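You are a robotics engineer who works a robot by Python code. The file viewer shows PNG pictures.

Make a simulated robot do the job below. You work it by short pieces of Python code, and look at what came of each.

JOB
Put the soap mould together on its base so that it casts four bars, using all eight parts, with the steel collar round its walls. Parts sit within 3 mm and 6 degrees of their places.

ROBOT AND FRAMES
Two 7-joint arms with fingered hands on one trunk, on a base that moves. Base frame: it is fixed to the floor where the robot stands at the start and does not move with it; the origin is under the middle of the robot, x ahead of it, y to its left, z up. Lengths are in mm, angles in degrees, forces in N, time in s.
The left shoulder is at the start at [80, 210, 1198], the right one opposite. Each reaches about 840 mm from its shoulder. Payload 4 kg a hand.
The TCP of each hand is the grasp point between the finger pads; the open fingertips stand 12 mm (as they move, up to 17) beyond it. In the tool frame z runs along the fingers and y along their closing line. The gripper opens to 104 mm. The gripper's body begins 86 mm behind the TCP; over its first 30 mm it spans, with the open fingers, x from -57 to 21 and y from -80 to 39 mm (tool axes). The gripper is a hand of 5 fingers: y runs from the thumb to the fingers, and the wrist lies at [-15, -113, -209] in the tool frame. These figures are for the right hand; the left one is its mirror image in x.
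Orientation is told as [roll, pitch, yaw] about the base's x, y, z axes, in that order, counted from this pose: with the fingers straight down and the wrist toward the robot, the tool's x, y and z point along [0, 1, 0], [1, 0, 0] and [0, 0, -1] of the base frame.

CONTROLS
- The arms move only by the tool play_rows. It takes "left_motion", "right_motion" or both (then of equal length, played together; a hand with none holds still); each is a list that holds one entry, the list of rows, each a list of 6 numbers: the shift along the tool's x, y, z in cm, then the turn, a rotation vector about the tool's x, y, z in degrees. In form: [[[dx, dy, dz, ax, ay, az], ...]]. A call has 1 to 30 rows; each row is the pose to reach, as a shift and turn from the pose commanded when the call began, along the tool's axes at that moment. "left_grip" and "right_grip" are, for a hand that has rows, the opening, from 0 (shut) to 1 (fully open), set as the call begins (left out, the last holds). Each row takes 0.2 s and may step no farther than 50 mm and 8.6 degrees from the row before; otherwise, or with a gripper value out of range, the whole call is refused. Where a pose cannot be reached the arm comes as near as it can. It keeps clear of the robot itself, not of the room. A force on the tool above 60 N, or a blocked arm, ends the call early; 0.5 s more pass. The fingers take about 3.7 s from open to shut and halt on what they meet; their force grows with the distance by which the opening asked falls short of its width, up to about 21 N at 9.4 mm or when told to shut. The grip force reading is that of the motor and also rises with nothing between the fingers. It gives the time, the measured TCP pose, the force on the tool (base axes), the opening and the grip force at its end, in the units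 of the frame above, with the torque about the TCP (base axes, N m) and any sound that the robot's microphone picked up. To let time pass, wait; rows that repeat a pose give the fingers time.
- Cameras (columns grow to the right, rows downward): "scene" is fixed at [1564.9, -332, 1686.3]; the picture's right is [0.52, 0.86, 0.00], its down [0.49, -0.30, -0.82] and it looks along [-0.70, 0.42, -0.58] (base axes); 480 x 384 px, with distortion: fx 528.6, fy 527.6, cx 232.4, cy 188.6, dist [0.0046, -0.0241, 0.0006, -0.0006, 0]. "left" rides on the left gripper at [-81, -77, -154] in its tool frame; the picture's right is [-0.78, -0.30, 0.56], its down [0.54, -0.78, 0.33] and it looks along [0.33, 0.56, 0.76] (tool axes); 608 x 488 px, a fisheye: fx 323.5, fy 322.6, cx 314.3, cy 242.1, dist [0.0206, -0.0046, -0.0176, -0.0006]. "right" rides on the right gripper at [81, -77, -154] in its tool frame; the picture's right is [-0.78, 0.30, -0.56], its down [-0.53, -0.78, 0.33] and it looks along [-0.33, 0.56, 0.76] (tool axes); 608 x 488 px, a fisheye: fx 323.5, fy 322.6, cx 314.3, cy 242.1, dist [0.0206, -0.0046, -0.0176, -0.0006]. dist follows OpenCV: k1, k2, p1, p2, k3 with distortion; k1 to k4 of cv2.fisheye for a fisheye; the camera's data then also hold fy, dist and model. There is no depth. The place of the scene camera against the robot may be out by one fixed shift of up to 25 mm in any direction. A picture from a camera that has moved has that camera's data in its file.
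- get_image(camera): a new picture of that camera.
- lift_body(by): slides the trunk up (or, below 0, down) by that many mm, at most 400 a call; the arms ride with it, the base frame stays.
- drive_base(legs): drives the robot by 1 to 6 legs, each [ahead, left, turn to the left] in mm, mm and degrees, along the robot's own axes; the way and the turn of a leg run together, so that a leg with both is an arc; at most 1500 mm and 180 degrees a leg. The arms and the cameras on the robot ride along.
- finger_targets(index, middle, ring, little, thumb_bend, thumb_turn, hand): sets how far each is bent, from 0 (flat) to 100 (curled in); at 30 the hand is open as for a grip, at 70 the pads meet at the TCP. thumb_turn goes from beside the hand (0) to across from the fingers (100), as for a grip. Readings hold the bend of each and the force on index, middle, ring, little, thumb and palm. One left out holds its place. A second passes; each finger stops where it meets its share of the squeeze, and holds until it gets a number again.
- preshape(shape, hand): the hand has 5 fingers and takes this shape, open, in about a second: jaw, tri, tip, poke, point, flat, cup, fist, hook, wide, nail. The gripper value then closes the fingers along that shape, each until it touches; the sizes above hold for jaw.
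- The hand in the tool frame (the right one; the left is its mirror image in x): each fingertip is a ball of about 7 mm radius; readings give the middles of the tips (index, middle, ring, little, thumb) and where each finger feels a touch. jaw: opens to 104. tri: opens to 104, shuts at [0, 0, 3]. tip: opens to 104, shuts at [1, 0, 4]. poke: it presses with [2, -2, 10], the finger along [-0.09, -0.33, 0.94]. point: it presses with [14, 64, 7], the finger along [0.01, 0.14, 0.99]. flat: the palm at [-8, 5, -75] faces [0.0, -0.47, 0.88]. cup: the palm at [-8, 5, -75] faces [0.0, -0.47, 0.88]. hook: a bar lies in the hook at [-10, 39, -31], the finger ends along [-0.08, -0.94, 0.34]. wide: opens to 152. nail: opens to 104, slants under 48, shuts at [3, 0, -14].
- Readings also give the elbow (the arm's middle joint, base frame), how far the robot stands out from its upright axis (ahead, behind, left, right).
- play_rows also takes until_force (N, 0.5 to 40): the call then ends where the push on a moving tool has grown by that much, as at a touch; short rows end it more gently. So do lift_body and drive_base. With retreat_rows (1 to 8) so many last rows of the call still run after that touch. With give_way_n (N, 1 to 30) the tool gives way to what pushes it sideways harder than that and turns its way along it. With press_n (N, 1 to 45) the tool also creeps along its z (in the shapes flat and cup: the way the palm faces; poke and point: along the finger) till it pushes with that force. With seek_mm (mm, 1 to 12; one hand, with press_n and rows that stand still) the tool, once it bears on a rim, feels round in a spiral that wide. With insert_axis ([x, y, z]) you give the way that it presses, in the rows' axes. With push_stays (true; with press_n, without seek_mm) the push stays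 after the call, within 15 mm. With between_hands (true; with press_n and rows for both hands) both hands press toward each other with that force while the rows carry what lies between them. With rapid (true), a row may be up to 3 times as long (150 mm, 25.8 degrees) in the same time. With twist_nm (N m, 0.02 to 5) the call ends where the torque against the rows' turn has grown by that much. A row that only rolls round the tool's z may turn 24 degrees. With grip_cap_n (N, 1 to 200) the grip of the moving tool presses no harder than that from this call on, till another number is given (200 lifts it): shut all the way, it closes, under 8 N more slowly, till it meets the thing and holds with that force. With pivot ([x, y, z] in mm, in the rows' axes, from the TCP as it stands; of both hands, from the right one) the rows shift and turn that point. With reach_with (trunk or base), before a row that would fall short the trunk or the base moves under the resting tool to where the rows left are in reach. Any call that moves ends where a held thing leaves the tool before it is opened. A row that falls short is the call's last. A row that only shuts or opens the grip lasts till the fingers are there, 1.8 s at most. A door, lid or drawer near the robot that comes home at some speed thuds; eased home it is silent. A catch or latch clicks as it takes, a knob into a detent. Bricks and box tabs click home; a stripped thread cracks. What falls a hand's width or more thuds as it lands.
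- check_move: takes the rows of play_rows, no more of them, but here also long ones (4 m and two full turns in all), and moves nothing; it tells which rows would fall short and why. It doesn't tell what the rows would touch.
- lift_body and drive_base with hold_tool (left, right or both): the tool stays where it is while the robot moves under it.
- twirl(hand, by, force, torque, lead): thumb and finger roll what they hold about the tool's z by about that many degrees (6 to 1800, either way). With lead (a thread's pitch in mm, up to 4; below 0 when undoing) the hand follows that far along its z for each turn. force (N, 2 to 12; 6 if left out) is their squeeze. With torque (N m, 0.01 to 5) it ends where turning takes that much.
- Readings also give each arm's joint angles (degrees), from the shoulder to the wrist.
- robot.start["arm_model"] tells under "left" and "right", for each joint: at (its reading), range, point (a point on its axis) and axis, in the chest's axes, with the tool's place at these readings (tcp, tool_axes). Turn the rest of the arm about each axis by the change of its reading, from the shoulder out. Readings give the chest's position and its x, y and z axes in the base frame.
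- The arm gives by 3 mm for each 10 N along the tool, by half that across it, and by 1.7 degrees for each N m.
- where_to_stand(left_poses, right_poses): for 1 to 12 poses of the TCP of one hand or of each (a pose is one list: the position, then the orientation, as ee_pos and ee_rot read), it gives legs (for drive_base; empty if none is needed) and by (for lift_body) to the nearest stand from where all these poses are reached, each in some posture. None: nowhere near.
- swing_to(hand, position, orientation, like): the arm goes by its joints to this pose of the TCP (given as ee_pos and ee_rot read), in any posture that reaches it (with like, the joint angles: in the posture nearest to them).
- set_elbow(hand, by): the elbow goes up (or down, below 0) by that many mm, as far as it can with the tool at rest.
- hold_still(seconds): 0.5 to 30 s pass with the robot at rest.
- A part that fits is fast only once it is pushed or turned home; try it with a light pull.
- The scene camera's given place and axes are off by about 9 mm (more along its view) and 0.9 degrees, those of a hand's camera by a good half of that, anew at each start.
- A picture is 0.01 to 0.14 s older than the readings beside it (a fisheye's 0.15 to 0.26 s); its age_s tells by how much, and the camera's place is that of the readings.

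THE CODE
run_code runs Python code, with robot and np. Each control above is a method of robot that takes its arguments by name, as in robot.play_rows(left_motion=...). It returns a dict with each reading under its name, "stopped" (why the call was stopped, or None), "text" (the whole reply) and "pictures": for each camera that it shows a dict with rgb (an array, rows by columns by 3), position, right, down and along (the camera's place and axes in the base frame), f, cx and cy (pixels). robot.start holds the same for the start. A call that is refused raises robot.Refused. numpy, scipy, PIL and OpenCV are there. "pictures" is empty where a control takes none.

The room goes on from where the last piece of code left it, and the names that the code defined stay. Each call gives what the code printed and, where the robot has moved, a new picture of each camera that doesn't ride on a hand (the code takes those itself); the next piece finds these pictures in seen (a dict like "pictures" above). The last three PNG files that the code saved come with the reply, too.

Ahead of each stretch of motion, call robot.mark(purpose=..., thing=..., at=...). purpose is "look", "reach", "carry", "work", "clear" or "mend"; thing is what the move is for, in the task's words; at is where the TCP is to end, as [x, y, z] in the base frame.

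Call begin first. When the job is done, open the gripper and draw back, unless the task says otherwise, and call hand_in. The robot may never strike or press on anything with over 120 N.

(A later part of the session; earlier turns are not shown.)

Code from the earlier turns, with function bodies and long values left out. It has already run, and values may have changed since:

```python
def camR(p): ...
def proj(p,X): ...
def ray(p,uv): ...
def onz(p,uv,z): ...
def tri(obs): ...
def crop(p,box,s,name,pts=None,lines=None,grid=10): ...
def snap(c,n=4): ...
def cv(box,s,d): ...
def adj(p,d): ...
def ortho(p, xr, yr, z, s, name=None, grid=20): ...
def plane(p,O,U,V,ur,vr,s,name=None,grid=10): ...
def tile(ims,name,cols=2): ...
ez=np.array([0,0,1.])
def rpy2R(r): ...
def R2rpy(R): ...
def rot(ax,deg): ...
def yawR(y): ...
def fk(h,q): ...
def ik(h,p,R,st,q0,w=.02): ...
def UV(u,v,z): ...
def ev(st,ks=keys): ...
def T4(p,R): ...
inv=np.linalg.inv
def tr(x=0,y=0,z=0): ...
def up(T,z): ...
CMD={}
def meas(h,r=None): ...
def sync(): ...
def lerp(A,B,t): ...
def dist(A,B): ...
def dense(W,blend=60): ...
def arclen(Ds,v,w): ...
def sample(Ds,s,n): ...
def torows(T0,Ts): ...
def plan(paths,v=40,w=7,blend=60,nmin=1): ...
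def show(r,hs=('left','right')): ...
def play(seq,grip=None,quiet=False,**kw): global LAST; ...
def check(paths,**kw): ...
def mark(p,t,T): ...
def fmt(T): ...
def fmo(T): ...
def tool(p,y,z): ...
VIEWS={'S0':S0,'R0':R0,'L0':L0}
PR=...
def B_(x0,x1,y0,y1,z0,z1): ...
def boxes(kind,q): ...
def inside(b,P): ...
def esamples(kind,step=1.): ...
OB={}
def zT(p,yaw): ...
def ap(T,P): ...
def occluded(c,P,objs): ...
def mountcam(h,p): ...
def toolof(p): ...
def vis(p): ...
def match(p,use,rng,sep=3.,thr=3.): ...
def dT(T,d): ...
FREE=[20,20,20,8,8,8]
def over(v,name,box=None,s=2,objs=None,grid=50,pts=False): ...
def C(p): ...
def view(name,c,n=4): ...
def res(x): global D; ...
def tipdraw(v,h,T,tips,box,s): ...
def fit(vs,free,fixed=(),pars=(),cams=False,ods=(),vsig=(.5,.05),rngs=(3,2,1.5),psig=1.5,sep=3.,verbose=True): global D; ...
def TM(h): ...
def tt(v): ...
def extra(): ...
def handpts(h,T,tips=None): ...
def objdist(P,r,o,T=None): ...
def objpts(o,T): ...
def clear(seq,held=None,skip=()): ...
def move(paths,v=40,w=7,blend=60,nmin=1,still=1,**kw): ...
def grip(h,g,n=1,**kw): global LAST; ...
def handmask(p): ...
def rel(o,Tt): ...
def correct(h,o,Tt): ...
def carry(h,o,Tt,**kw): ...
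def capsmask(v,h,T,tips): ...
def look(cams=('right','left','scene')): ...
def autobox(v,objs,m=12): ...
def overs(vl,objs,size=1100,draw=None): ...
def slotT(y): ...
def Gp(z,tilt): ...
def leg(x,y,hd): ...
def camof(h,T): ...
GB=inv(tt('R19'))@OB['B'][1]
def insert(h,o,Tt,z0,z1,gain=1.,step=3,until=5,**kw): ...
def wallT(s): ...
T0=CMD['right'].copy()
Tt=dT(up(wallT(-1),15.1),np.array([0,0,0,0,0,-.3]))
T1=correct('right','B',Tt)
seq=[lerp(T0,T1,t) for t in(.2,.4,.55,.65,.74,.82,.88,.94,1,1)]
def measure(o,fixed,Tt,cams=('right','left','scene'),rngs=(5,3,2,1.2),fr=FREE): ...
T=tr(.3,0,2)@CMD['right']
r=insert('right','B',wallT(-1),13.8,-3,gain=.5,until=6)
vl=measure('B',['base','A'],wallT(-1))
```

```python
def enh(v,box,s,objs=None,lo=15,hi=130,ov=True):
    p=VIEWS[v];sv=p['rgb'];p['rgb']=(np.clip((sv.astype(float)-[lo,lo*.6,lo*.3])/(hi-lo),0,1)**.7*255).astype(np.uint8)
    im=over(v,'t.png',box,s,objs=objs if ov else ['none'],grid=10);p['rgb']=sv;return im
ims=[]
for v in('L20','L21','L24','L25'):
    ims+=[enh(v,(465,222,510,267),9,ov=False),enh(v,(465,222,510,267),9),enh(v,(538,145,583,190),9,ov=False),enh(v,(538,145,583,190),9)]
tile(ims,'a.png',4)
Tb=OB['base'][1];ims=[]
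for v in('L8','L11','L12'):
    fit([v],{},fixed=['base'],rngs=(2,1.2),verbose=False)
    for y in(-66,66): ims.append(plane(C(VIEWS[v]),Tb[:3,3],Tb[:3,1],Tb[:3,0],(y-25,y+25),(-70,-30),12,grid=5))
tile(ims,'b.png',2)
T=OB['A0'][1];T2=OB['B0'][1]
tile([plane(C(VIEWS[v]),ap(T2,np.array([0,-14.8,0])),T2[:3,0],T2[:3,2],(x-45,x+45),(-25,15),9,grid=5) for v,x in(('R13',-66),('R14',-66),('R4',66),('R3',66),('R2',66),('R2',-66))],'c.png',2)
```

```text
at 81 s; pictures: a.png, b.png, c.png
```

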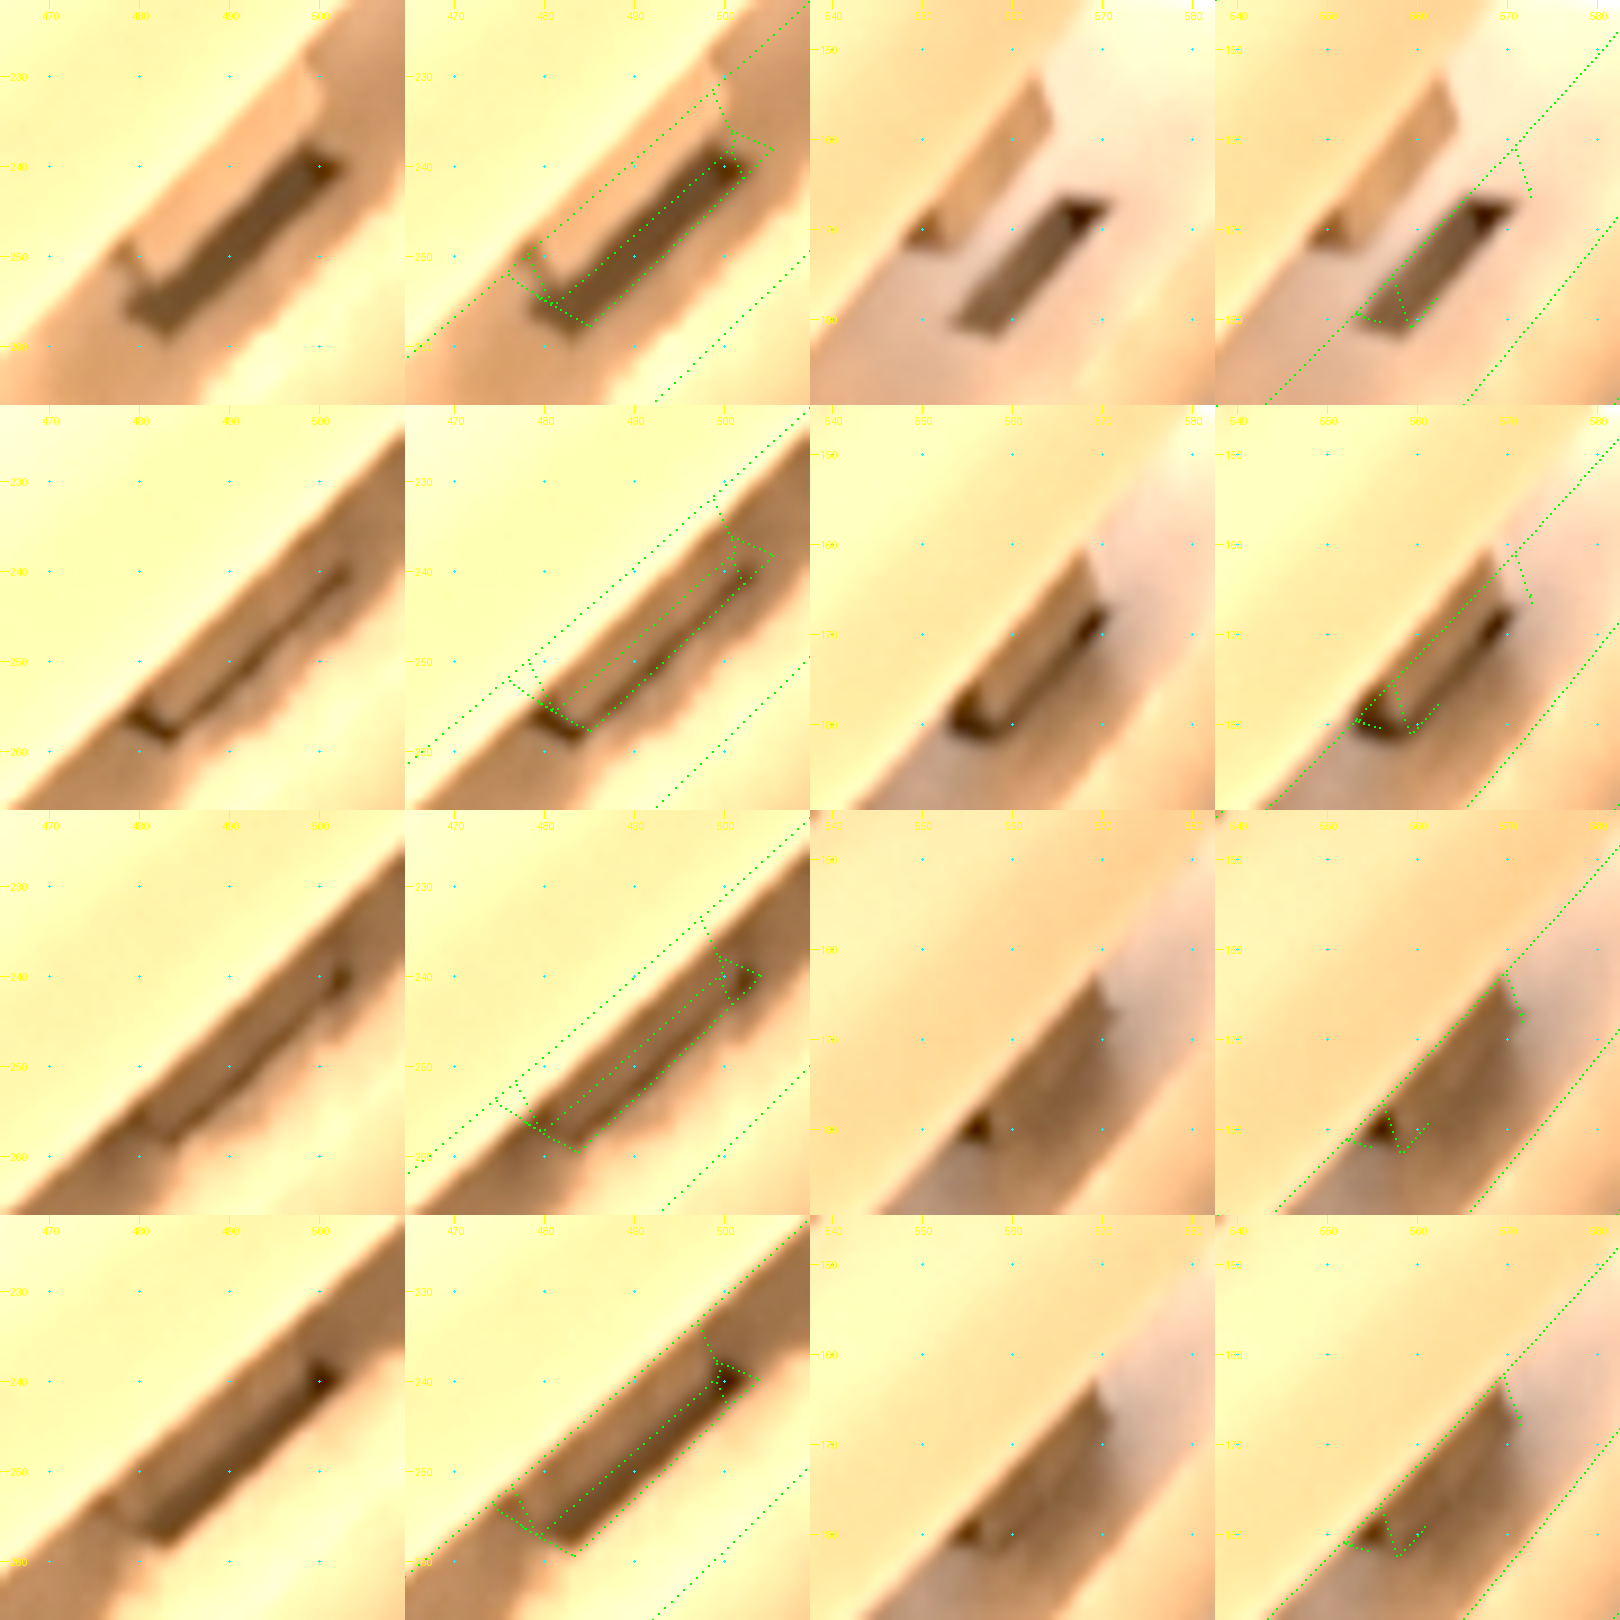

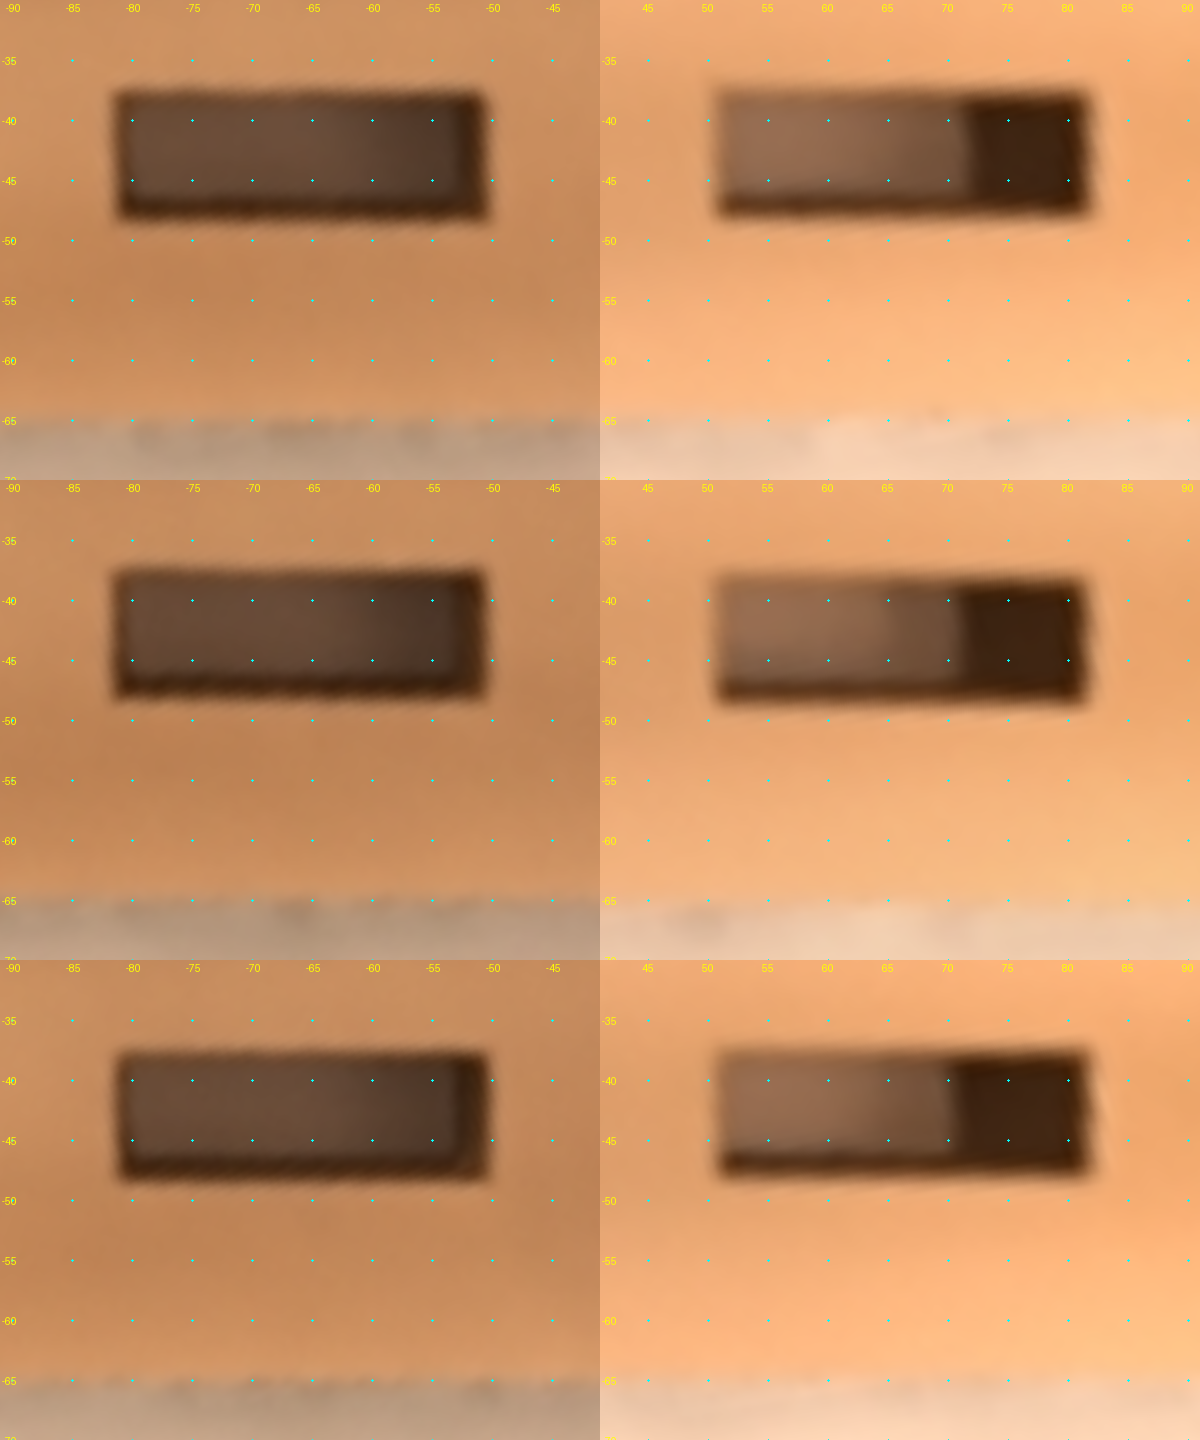

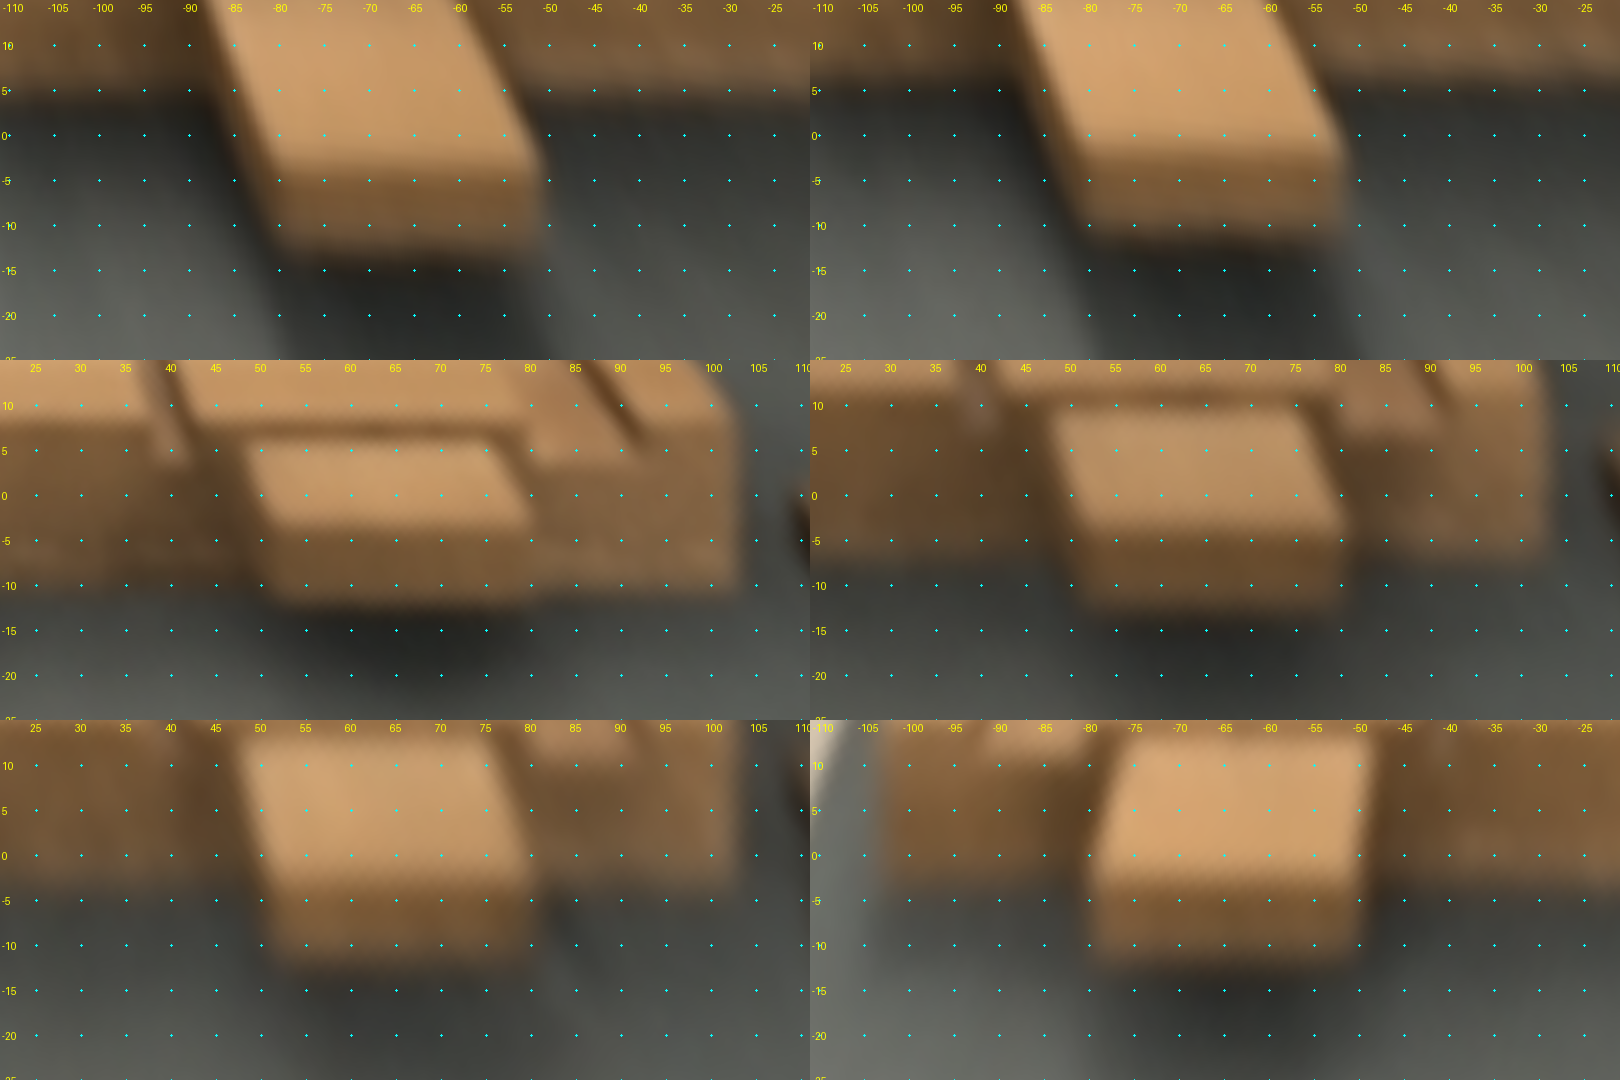

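```python
PR.update(mq=43,mt=11,mw=31,t0=3.3,t1=12.7,tw=29.5,tl=14.8)
mark('mend','second side wall',wallT(-1)@inv(GB))
def tenons(o,s):
    for a in(-66,66):
        P=np.array([a,-15,-8.]);print('  tenon',a,(ap(inv(OB['base'][1]),ap(OB[o][1],P))-ap(inv(OB['base'][1]),ap(wallT(s),P))).round(2))
Tt=dT(up(wallT(-1),18.5),np.array([0,0,0,0,.3,0]))
r=carry('right','B',[up(OB['B'][1],3.5),Tt],v=3,w=1.2,blend=1,still=2)
vl=measure('B',['base','A'],wallT(-1));tenons('B',-1)
```

```text
t 82.5 stopped: None {'left_mean force': [-0.03, -0.17, 0.17], 'right_mean force': [-0.32, 0.02, 0.15], 'right_touch': [[10.3, 5.6, 4.1], [-9.8, 4.7, 4.8], None, None, [1.3, -9.6, 2.6]], "right joints allow a turn about the tool's z of": [70.0, -140.0]}
right pos [721.2, 674.1, 961.6] rot [1.7, -2.7, 0.8] F [-1.5, 0.9, -0.4] M [0.0, 0.0, 0.02] w 8.0 ff [10.9, 8.8, 0.0, 0.1, 19.7, 0.1] 
   tips [[9.6, 10.2, 3.7], [-10.4, 10.0, 3.6], [-24.7, -5.4, -64.9], [-37.1, -6.4, -70.8], [0.9, -14.9, 3.3]] 
   q [-38.4, 47.4, 47.0, 72.0, -53.4, -70.6, 32.7] elbow [347.6, 506.3, 1068.1]
n {'R26': 986, 'L26': 614, 'S26': 239} med 0.16
B ([727.8, 680.3, 899.3], [89.75, 0.79, 88.39]) sd [0.1  0.12 0.16 0.09 0.09 0.06]
R26 [0.86 0.14 0.68 0.   0.07 0.03]
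L26 [-0.27 -0.51 -0.44 -0.    0.03  0.07]
B rel to place: d [ 0.3  -1.04 16.33] rot [-0.79 -0.22 -4.16]
  tenon -66 [-4.42 -0.49 17.2 ]
  tenon 66 [ 5.16 -0.85 15.4 ]
at 83 s; pictures: scene
```

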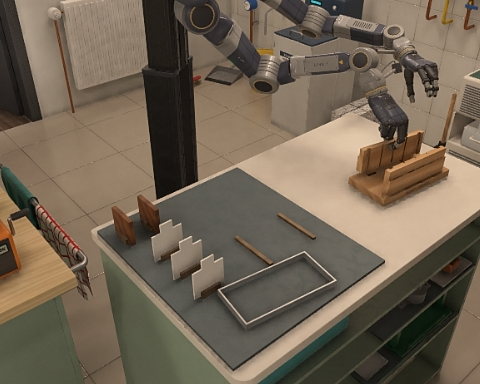

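```python
def inhand(o,h='right',fixed=('base','A')):
    vl=look((h,));best=None;T0=OB[o][1].copy()
    fit(vl,{},fixed=list(fixed),rngs=(3,1.5),verbose=False);fit(vl,{o:[3,3,3,2,2,8]},fixed=list(fixed),rngs=(10,6,3,1.5),verbose=False);return vl
for i in range(6):
    r=robot.hold_still(seconds=.5);LAST=r;inhand('B');print(r['time'],r['right_bend'],r['right_fingertips'][4],r['right_touch'][4],r['right_finger forces'],end=' ');rel('B',wallT(-1))
```

```text
83.0 [67.0, 68.0, 100.0, 100.0, 64.0, 100.0] [0.9, -14.9, 3.3] [-0.1, -9.5, 3.0] [10.4, 9.7, 0.1, 0.1, 20.2, 0.0] B rel to place: d [ 0.28 -1.28 16.91] rot [-0.93 -0.34 -4.06]
83.5 [67.0, 68.0, 100.0, 100.0, 64.0, 100.0] [0.9, -14.9, 3.3] [1.2, -10.4, 3.3] [10.4, 9.6, 0.1, 0.0, 19.9, 0.1] B rel to place: d [ 0.22 -1.13 16.81] rot [-0.87 -0.34 -3.09]
84.0 [67.0, 68.0, 100.0, 100.0, 64.0, 100.0] [0.9, -14.9, 3.3] [1.8, -9.9, 3.7] [10.3, 9.8, 0.0, 0.0, 20.0, 0.0] B rel to place: d [ 0.19 -1.06 16.88] rot [-0.83 -0.36 -3.08]
84.6 [67.0, 68.0, 100.0, 100.0, 64.0, 100.0] [0.9, -14.9, 3.3] [0.5, -10.3, 2.9] [10.3, 9.7, 0.1, 0.0, 20.1, 0.1] B rel to place: d [ 0.21 -1.06 16.83] rot [-0.84 -0.34 -3.07]
85.1 [67.0, 68.0, 100.0, 100.0, 64.0, 100.0] [-0.6, -15.6, 3.2] [0.5, -10.2, 3.3] [10.0, 10.0, 0.0, 0.1, 20.0, 0.0] B rel to place: d [ 0.21 -1.05 16.84] rot [-0.84 -0.34 -3.06]
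85.6 [67.0, 68.0, 100.0, 100.0, 64.0, 100.0] [-0.6, -15.6, 3.2] [-0.3, -9.2, 3.0] [9.7, 10.1, 0.1, 0.0, 19.9, 0.0] B rel to place: d [ 0.2  -1.79 16.8 ] rot [-0.92 -0.2  -2.79]
at 86 s; pictures: scene
```

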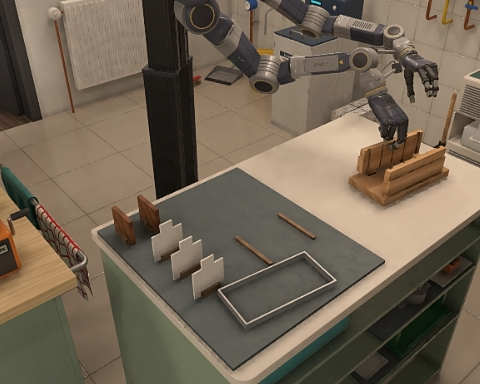

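```python
def tenons(o,s):
    E=np.array([ap(inv(OB['base'][1]),ap(OB[o][1],P))-ap(inv(OB['base'][1]),ap(wallT(s),P)) for P in np.array([[-66,-15,-8.],[66,-15,-8.]])]);print('  tenons',E.round(2).tolist());return E
vl=measure('B',['base','A'],wallT(-1));tenons('B',-1)
Tt=dT(up(wallT(-1),17),np.array([0,0,0,0,-.2,0]))
r=carry('right','B',Tt,v=3,w=1.5,still=2)
vl=measure('B',['base','A'],wallT(-1));E=tenons('B',-1)
if np.abs(E[:,:2]).max()<.6:
    mark('carry','second side wall',wallT(-1)@inv(GB))
    r=insert('right','B',wallT(-1),15,-3,gain=0,until=6)
    vl=measure('B',['base','A'],wallT(-1));E=tenons('B',-1)
```

```text
n {'R33': 967, 'L33': 622, 'S33': 236} med 0.17
B ([727.9, 679.6, 899.4], [89.79, 0.94, 89.73]) sd [0.1  0.13 0.16 0.09 0.09 0.06]
R33 [1.02 0.11 0.46 0.02 0.05 0.02]
L33 [-0.22 -0.47 -0.42 -0.    0.03  0.04]
B rel to place: d [ 0.36 -1.7  16.44] rot [-0.93 -0.18 -2.82]
  tenons [[-2.83, -1.46, 17.48], [3.66, -1.64, 15.34]]
t 86.6 stopped: None {'left_mean force': [0.01, 0.26, -0.35], 'right_mean force': [-0.35, 0.05, 0.1], 'right_touch': [[9.0, 6.7, 3.9], [-9.4, 6.6, 4.1], None, None, [-0.6, -9.8, 2.9]], "right joints allow a turn about the tool's z of": [80.0, -140.0]}
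right pos [721.0, 675.3, 962.3] rot [2.6, -2.8, 3.7] F [0.6, 0.1, 0.3] M [-0.02, 0.01, -0.01] w 7.8 ff [9.7, 10.2, 0.0, 0.0, 20.0, 0.1] 
   tips [[8.7, 9.7, 3.7], [-9.4, 10.2, 4.2], [-24.7, -5.4, -64.9], [-37.1, -6.4, -70.8], [-0.6, -15.6, 3.2]] 
   q [-38.5, 46.4, 47.4, 74.0, -49.9, -69.5, 28.8] elbow [348.5, 502.5, 1065.8]
n {'R34': 943, 'L34': 584, 'S34': 227} med 0.17
B ([727.5, 680.8, 899.6], [89.87, 0.62, 92.78]) sd [0.1  0.13 0.16 0.1  0.09 0.06]
R34 [ 0.53  1.34  0.35 -0.04  0.04  0.09]
L34 [-0.16 -0.62 -0.7   0.01  0.04  0.06]
B rel to place: d [-0.   -0.54 16.6 ] rot [-0.61 -0.13  0.23]
  tenons [[0.29, -0.73, 17.29], [-0.23, -0.74, 15.88]]
at 87 s; pictures: scene
```

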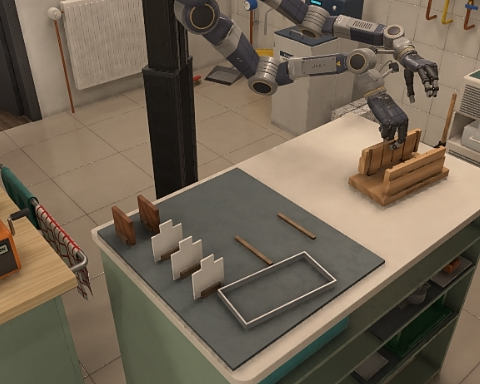

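```python
def down(h,o,dxy,depth,step=3,until=6):
    T0=CMD[h].copy();A=tr(*(OB['base'][1][:3,:3]@np.array([dxy[0],dxy[1],0.])))@T0;n=int(np.ceil(depth/step))
    seq=([A] if np.any(dxy) else [])+[up(A,-d) for d in np.linspace(0,depth,n+1)[1:]];r=play({h:seq+seq[-1:]},until_force=until);OB[o][1]=tr(*(lerp(CMD[h],meas(h),.5)[:3,3]-T0[:3,3]))@OB[o][1];return r
mark('carry','second side wall',wallT(-1)@inv(GB))
r=down('right','B',(0,.6),19.5)
vl=measure('B',['base','A'],wallT(-1));E=tenons('B',-1);overs(vl[:2],['A','B','base'])
```

```text
t 88.7 stopped: None {'right_touch': [[7.3, 5.3, 3.9], [-8.8, 6.1, 3.9], None, None, [0.8, -9.7, 2.3]], "right joints allow a turn about the tool's z of": [70.0, -140.0]}
right pos [721.5, 675.4, 944.9] rot [2.6, -2.8, 3.6] F [0.1, -2.2, 2.2] M [0.0, 0.04, -0.02] w 8.3 ff [10.1, 10.2, 0.0, 0.0, 20.2, 0.0] 
   tips [[8.7, 9.7, 3.7], [-9.4, 10.2, 4.2], [-24.7, -5.4, -64.9], [-37.1, -6.4, -70.8], [-0.6, -15.6, 3.2]] 
   q [-38.2, 45.0, 47.6, 72.1, -49.6, -67.2, 30.6] elbow [345.9, 496.6, 1060.4]
n {'R35': 938, 'L35': 588, 'S35': 226} med 0.19
B ([727.5, 681.6, 882.9], [90.41, 0.19, 92.34]) sd [0.12 0.13 0.17 0.1  0.12 0.07]
R35 [0.14 1.07 0.11 0.03 0.06 0.01]
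L35 [-0.36 -0.45 -0.68  0.03  0.03  0.07]
B rel to place: d [-0.01  0.33 -0.09] rot [-0.18  0.41 -0.21]
  tenons [[-0.36, 0.32, 0.18], [0.12, 0.31, -0.23]]
at 89 s; pictures: scene, r.png, l.png
```

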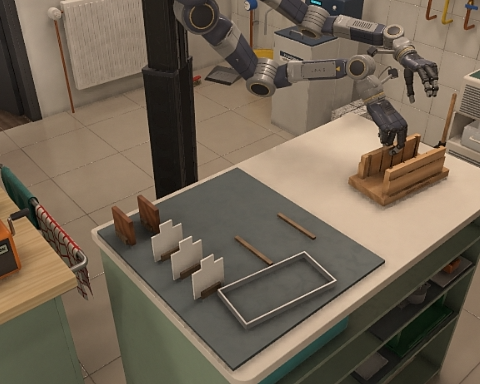

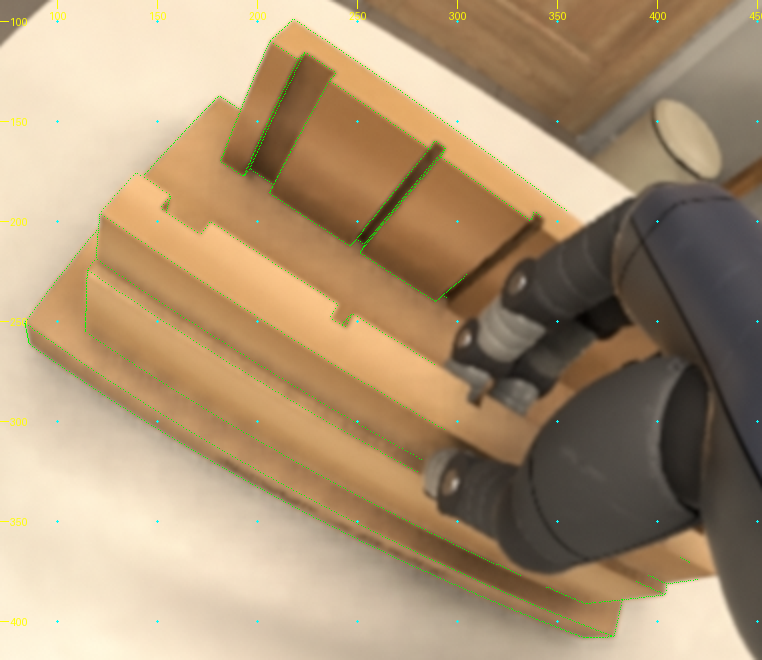

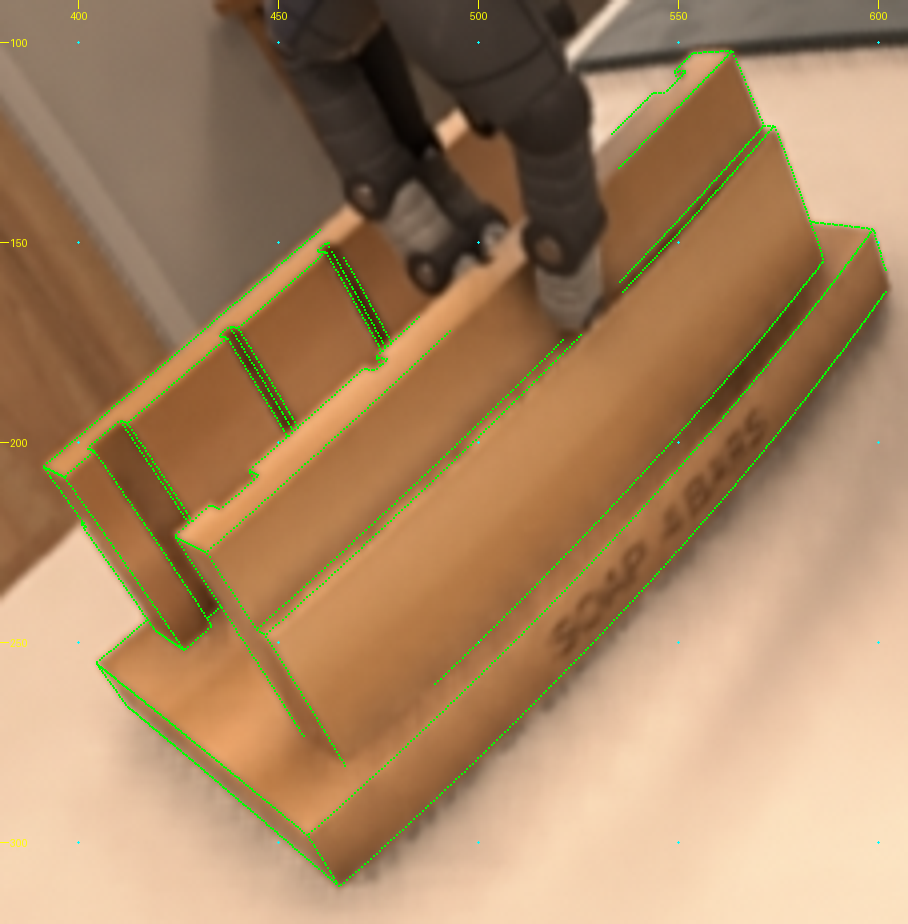

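```python
mark('work','second side wall',CMD['right'])
T=tr(-1.2,-.9,-.8)@CMD['right'];r=play({'right':[T,T]},quiet=True);print(r['right_wrist_force'])
mark('clear','second side wall',up(CMD['right'],60))
r=grip('right',.32)
vl=look();fit(vl,{},fixed=['base','A'],rngs=(4,2.5,1.5),verbose=False);fit(vl,{'B':[2,2,.3,.1,.4,1]},fixed=['base','A'],rngs=(3,2,1.2));rel('B',wallT(-1))
CMD['right']=lerp(tt(vl[0]),meas('right'),.3)
Z180=T4([0,0,0],rot(ez,180))
U=up(CMD['right'],70)
for nm,Zf in(('A',np.eye(4)),('B',Z180)):
  for o,y,tl_ in(('e1',-92,0),('e2',92,15)):
    Tg=OB[o][1]@Zf@Gp(57,tl_);Tp=slotT(y)@Gp(57,tl_);mid=T4([650,350,1060],yawR(5 if nm=='B' else 95))
    r=robot.check_move(right_motion=[torows(CMD['right'],[U,up(Tg,60),Tg,up(Tg,50),mid,up(Tp,90),Tp])]);print(nm,o,r['text'].split('right fingertips')[0])
```

```text
[1.0, 0.4, 2.4]
t 90.7 stopped: None {'left_mean force': [0.14, 0.06, -0.06], 'right_mean force': [0.32, 0.0, 1.28], "right joints allow a turn about the tool's z of": [80.0, -140.0]}
right pos [719.4, 674.0, 942.1] rot [2.5, -2.8, 3.7] F [-0.5, -0.1, 1.1] M [0.02, -0.02, -0.03] w 35.1 ff [0.1, 0.0, 0.0, 0.1, 0.1, 0.1] 
   tips [[8.6, 23.6, 2.5], [-9.1, 23.8, 4.8], [-25.1, -7.8, -56.5], [-37.1, -7.8, -63.0], [0.3, -25.6, 2.6]] 
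   q [-38.6, 44.5, 47.7, 72.6, -49.3, -67.3, 30.6] elbow [346.8, 496.5, 1057.5]
n {'R36': 875, 'L36': 568, 'S36': 228} med 0.19
B ([727.3, 681.6, 883.0], [90.34, 0.18, 92.36]) sd [0.15 0.12 0.15 0.07 0.13 0.06]
R36 [ 0.16  0.5   0.8   0.06  0.01 -0.04]
L36 [-0.24 -0.32 -0.6   0.01  0.03  0.05]
B rel to place: d [-0.18  0.29 -0.02] rot [-0.17  0.35 -0.19]
A e1 right hand would fall short: row 5, 6, 7 (row 5: the arm would meet the robot's body; short by 335.0 mm and 3.0 degrees; another posture of the arm reaches the last pose; with reach_with the robot looks for a place from which the rows are in reach)

A e2 right hand would fall short: row 2, 3, 4, 5 (row 2: joint 6, 7 at its end (1 is at the shoulder); short by 174.0 mm and 22.0 degrees; another posture of the arm reaches the last pose; with reach_with the robot looks for a place from which the rows are in reach)

B e1 every row is in reach

B e2 every row is in reach
at 91 s; pictures: scene
```

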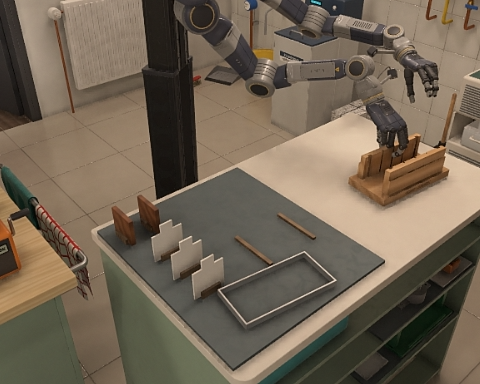

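```python
Ge=Gp(52,0);Tg=OB['e1'][1]@Z180@Ge
path={'right':[up(CMD['right'],80),T4([770,330,1040],yawR(-35)),up(Tg,90),up(Tg,42)]}
clear(plan(path,v=45,blend=150));r=check(path,v=45,blend=150)
if 'every row' in r['text']:
    mark('reach','first end wall',Tg)
    r=move(path,v=45,blend=150,still=2)
    vl=look(('right','scene'));fit(vl,{},fixed=['e1','e2','d1','d2','d3'],rngs=(6,4,2),verbose=False)
    SM=[1,1,1,.3,.7,.5];fit(vl+['R2','L13','R0','L0'],{o:SM for o in('e1','e2','d1','d2','d3')},fixed=['base','col','A0','B0'],rngs=(2,1.2),pars=['eT','eW','eH','dT','dW','dH','dh','dw']);over(vl[0],'r.png');print(fmt(tt(vl[0])),fmt(CMD['right']))
```

```text
clear 20 {'right-A': (34.1, 0), 'right-B': (7.8, 0), 'right-e1': (21.6, 19), 'right-e2': (33.2, 19)}
20 rows: every row is in reach
right fingertips at the last pose, as now bent (base frame): [[609.0, -17.0, 961.0], [592.0, -20.0, 960.0], [572.0, 8.0, 1020.0], [560.0, 7.0, 1027.0], [593.0, 30.0, 961.0]]
t 95.9 stopped: None {'left_mean force': [-0.07, -0.13, -0.13], 'right_mean force': [0.18, -0.25, -0.07], "right joints allow a turn about the tool's z of": [160.0, -90.0]}
right pos [598.7, 5.9, 963.5] rot [-0.2, 0.5, -81.0] F [0.4, 0.1, 0.0] M [0.0, -0.02, 0.0] w 34.7 ff [0.0, 0.0, 0.0, 0.0, 0.0, 0.0] 
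   tips [[8.6, 23.6, 2.5], [-9.1, 23.8, 4.8], [-25.3, -7.2, -55.4], [-35.6, -8.1, -62.0], [0.4, -24.2, 2.8]] 
   q [20.9, 40.2, 76.6, 107.3, -47.8, -75.6, 8.3] elbow [493.0, 374.1, 1050.1]
n {'R37': 528, 'S37': 356, 'R2': 1346, 'L13': 674, 'R0': 748, 'L0': 639} med 0.15
e1 ([597.1, 5.8, 873.4], [0.15, -0.19, 98.86]) sd [0.2  0.23 0.45 0.19 0.22 0.14]
e2 ([608.1, -63.9, 873.5], [0.04, 0.36, 98.59]) sd [0.19 0.26 0.48 0.21 0.21 0.22]
d1 ([719.5, -0.4, 872.6], [0.1, -1.96, 8.86]) sd [0.17 0.21 0.41 0.19 0.12 0.1 ]
d2 ([793.4, 11.1, 872.1], [0.36, -1.56, 8.89]) sd [0.23 0.2  0.38 0.18 0.2  0.15]
d3 ([866.0, 22.6, 872.9], [0.13, -0.67, 9.29]) sd [0.37 0.25 0.41 0.21 0.33 0.32]
eT=11.54(0.08), eW=78.35(0.20), eH=66.71(0.47), dT=4.04(0.06), dW=78.96(0.21), dH=68.17(0.37), dh=21.89(0.18), dw=31.64(0.29)
R37 [ 0.16 -0.89 -0.87  0.07  0.01 -0.04]
R2 [ 0.11  0.12  0.38 -0.07  0.1   0.02]
L13 [-2.27 -0.91 -1.21  0.04 -0.04  0.06]
R0 [-1.05  0.1   0.05  0.05  0.06 -0.01]
L0 [ 1.47 -0.49  0.91 -0.   -0.01 -0.01]
([598.2, 5.9, 965.1], [-0.2, 0.6, -81.1]) ([597.2, 5.7, 967.7], [-0.0, 0.1, -81.2])
at 96 s; pictures: scene, r.png
```

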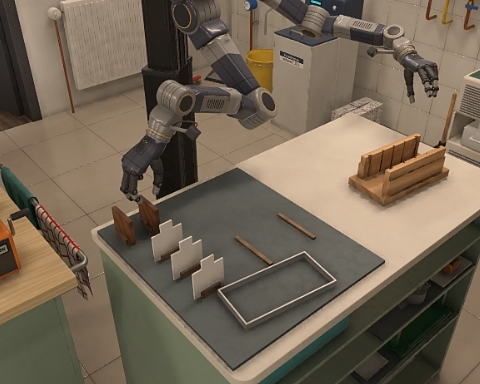

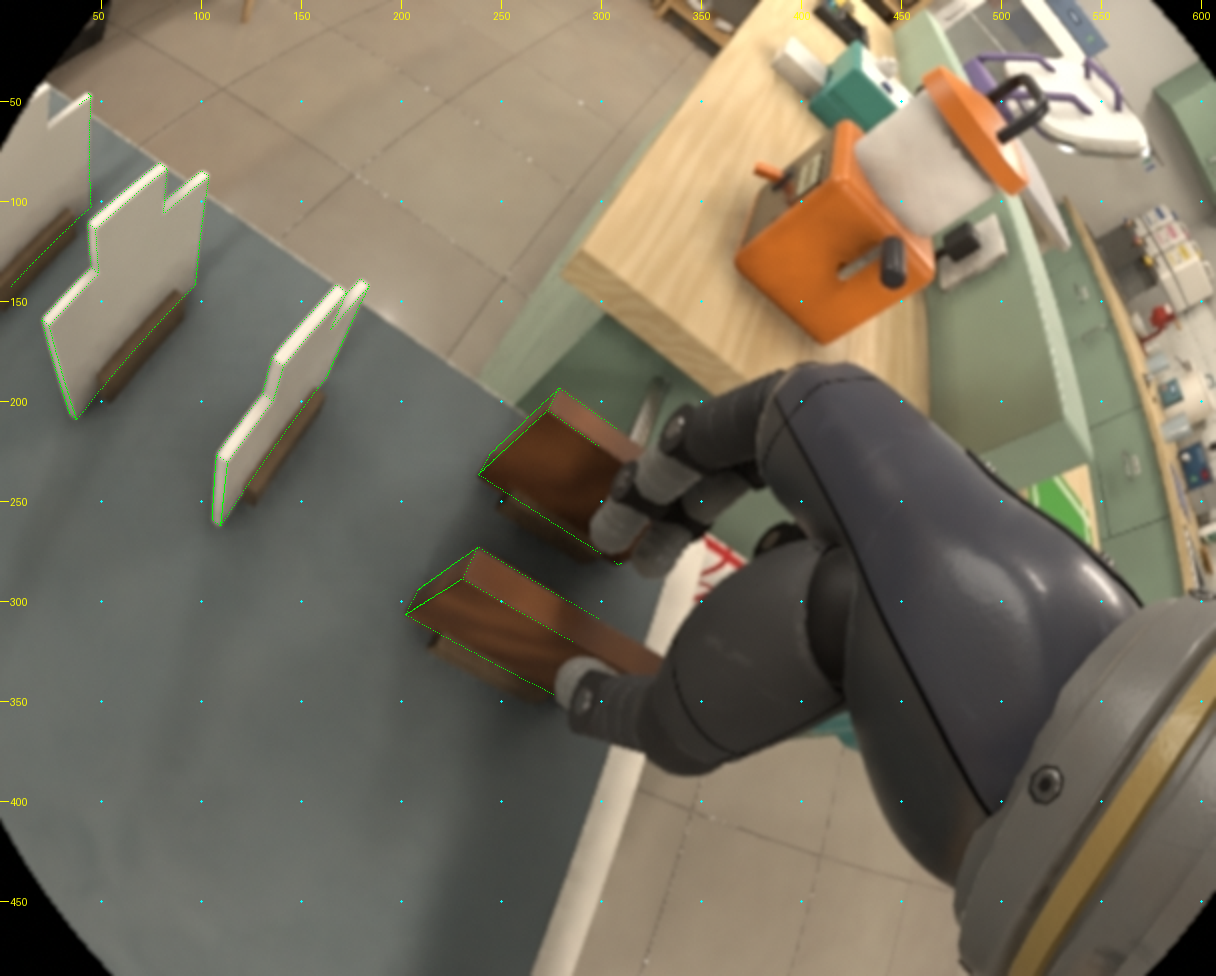

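```python
def freeze(o):
    OB[o+'_0']=[OB[o][0],OB[o][1].copy()]
    for v in VIEWS: VIEWS[v]['objs']=[(o+'_0' if x==o else x) for x in VIEWS[v]['objs']]
freeze('e1')
CMD['right']=lerp(tt(vl[0]),meas('right'),.25)
Tg=OB['e1'][1]@Z180@Gp(PR['eH']-16,0)@tr(0,1,0)
r=move({'right':[Tg]},v=14,still=0,quiet=True)
if not r['stopped'] and max(r['right_finger forces'])<2: r=grip('right',0,2,grip_cap_n=14)
vl=look(('right','scene'));fit(vl,{},fixed=['e2','d1','d2','d3'],rngs=(6,4,2),verbose=False);fit(vl,{'e1':[2,2,1,2,2,2]},fixed=['e2','d1','d2','d3'],rngs=(4,2,1.2))
OB['e1'][1]=OB['e1'][1]@Z180;GE=inv(tt(vl[0]))@OB['e1'][1];print(fmt(inv(GE)));over(vl[0],'r.png')
def slot(y):
    # middle between the two walls' grooves, at their top
    a=ap(OB['A'][1],np.array([-y,70,0.]));b=ap(OB['B'][1],np.array([y,70,0.]));c=(a+b)/2;c[2]=OB['base'][1][2,3]
    return zT(c,np.degrees(np.arctan2((a-b)[1],(a-b)[0]))+90)
for y in(-92,92): print(y,fmo(inv(slotT(y))@slot(y)),np.linalg.norm(ap(OB['A'][1],np.array([-y,70,0.]))-ap(OB['B'][1],np.array([y,70,0.]))))
Th=up(slot(-92),70+10)@inv(GE);U=up(CMD['right'],110)
path={'right':[U,T4([770,290,1075],yawR(5)),up(Th,45),Th]};kw=dict(v=42,w=8,blend=75)
clear(plan(path,**kw),('right','e1',GE));r=check(path,**kw)
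```

```text
t 99.9 stopped: None {'left_mean force': [0.01, 0.12, 0.01], 'right_mean force': [0.06, -0.23, -0.02], 'right_touch': [[9.5, 4.4, 4.8], [-8.8, 3.8, 2.5], None, None, [-0.2, -7.6, 2.1]], "right joints allow a turn about the tool's z of": [160.0, -110.0]}
right pos [596.8, 4.2, 923.4] rot [0.1, 0.1, -81.1] F [0.3, -0.5, 0.5] M [-0.06, 0.0, -0.03] w 7.8 ff [6.9, 5.7, 0.0, 0.0, 12.3, 0.0] 
   tips [[9.3, 8.7, 3.7], [-8.9, 9.0, 2.9], [-25.1, -7.7, -61.4], [-36.1, -6.7, -68.2], [-0.6, -13.4, 3.1]] 
   q [17.2, 34.8, 81.6, 104.1, -43.8, -70.3, 13.0] elbow [465.5, 380.8, 1033.1]
n {'R38': 602, 'S38': 105} med 0.16
e1 ([597.1, 4.9, 874.1], [-0.24, 1.69, 99.23]) sd [0.39 0.53 0.63 0.46 0.35 0.84]
R38 [ 0.56  0.31 -0.5  -0.03  0.06  0.01]
([0.1, -0.3, 49.9], [-0.2, 1.9, -0.4])
-92 ([0.0, 0.1, -0.0], [0.0, -0.01, -0.74]) 70.56939564840631
92 ([0.0, -0.2, 0.0], [0.0, -0.01, -0.74]) 69.85027238076697
clear 27 {'right-e2': (21.9, 0), 'held-table': (19.5, 0), 'held-A': (9.7, 26), 'held-B': (9.7, 26)}
27 rows: every row is in reach
right fingertips at the last pose, as now bent (base frame): [[758.0, 599.0, 1007.0], [776.0, 600.0, 1009.0], [791.0, 586.0, 1074.0], [802.0, 587.0, 1080.0], [767.0, 577.0, 1009.0]]
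at 100 s; pictures: scene, r.png
```

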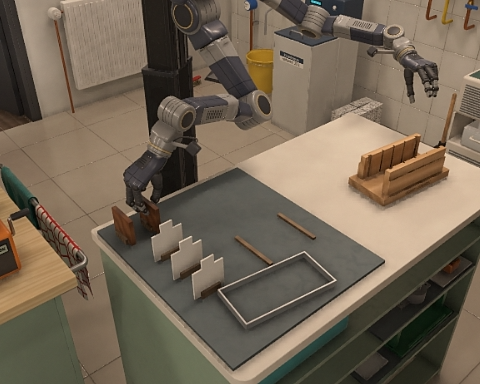

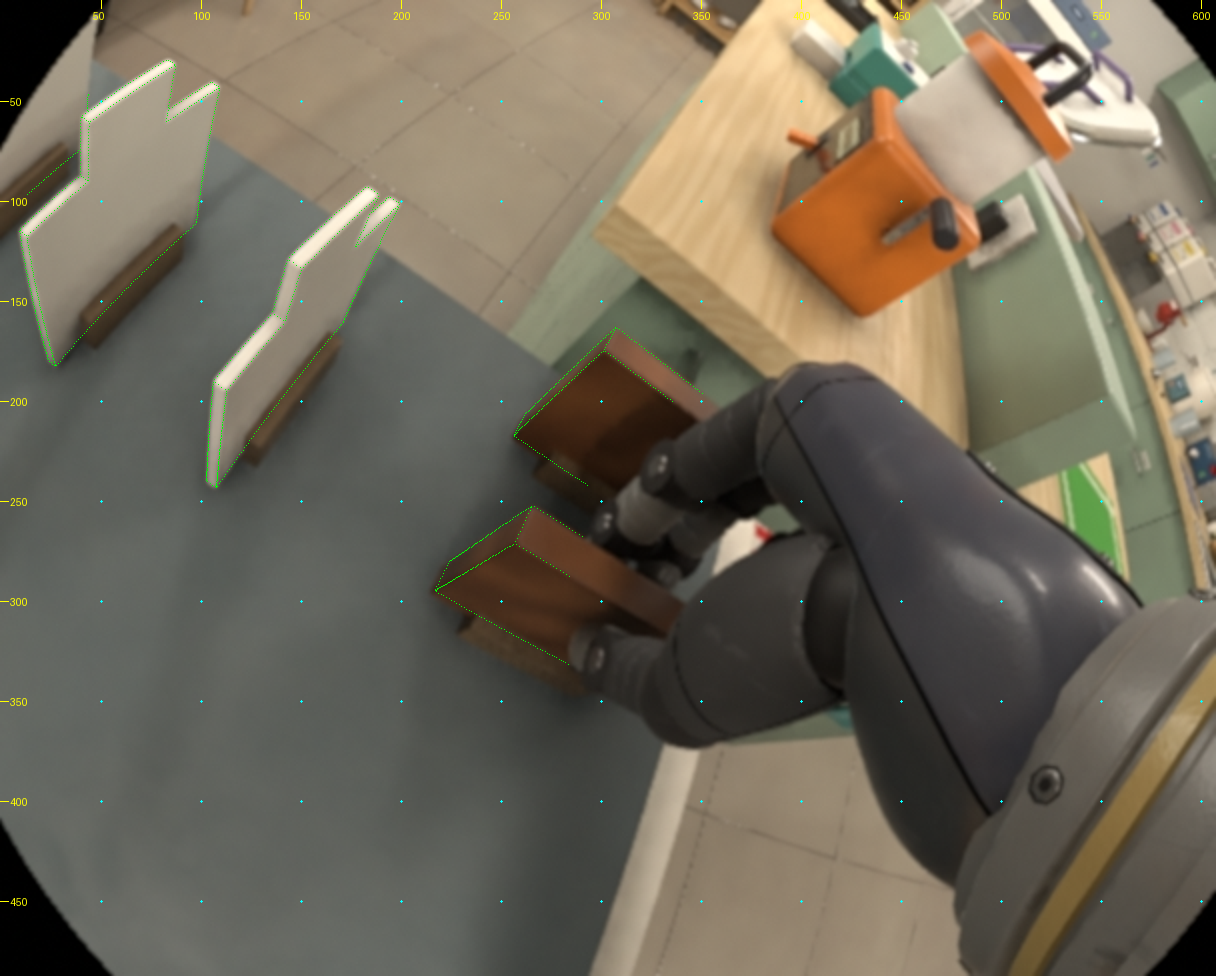

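```python
mark('carry','first end wall',slot(-92)@inv(GE))
r=move(path,still=2,**kw);OB['e1'][1]=meas('right')@GE
vl=measure('e1',['base','A','B'],slot(-92),rngs=(6,4,2.5,1.5));overs(vl,['e1'],draw=['A','B','base','e1'])
```

```text
t 106.3 stopped: None {'left_mean force': [-0.34, 0.03, -0.22], 'right_mean force': [0.03, 0.21, -0.43], 'right_touch': [[9.4, 4.1, 3.6], [-9.1, 4.8, 2.7], None, None, [0.1, -7.6, 3.6]], "right joints allow a turn about the tool's z of": [180.0, -50.0]}
right pos [765.6, 590.7, 1012.5] rot [-0.6, 2.0, 91.3] F [-0.4, -0.1, -0.4] M [0.0, 0.04, -0.01] w 7.7 ff [6.7, 5.6, 0.0, 0.0, 12.3, 0.1] 
   tips [[9.3, 8.7, 3.7], [-8.9, 9.0, 2.9], [-25.0, -5.6, -65.1], [-37.7, -5.0, -69.8], [-0.6, -13.4, 3.1]] 
   q [-2.2, 59.6, 42.4, 60.9, -1.6, -102.5, -77.8] elbow [495.1, 475.6, 1119.7]
n {'R39': 621, 'L39': 785, 'S39': 246} med 0.21
e1 ([765.5, 587.3, 961.9], [-0.12, 2.22, 91.35]) sd [0.26 0.18 0.36 0.19 0.31 0.29]
R39 [-1.02  0.51 -1.53 -0.09  0.01  0.07]
L39 [-0.27 -0.29 -0.27  0.    0.05  0.02]
e1 rel to place: d [-1.38 -3.71 78.88] rot [-2.23 -0.08 -0.46]
at 106 s; pictures: scene, r.png, l.png, s.png
```

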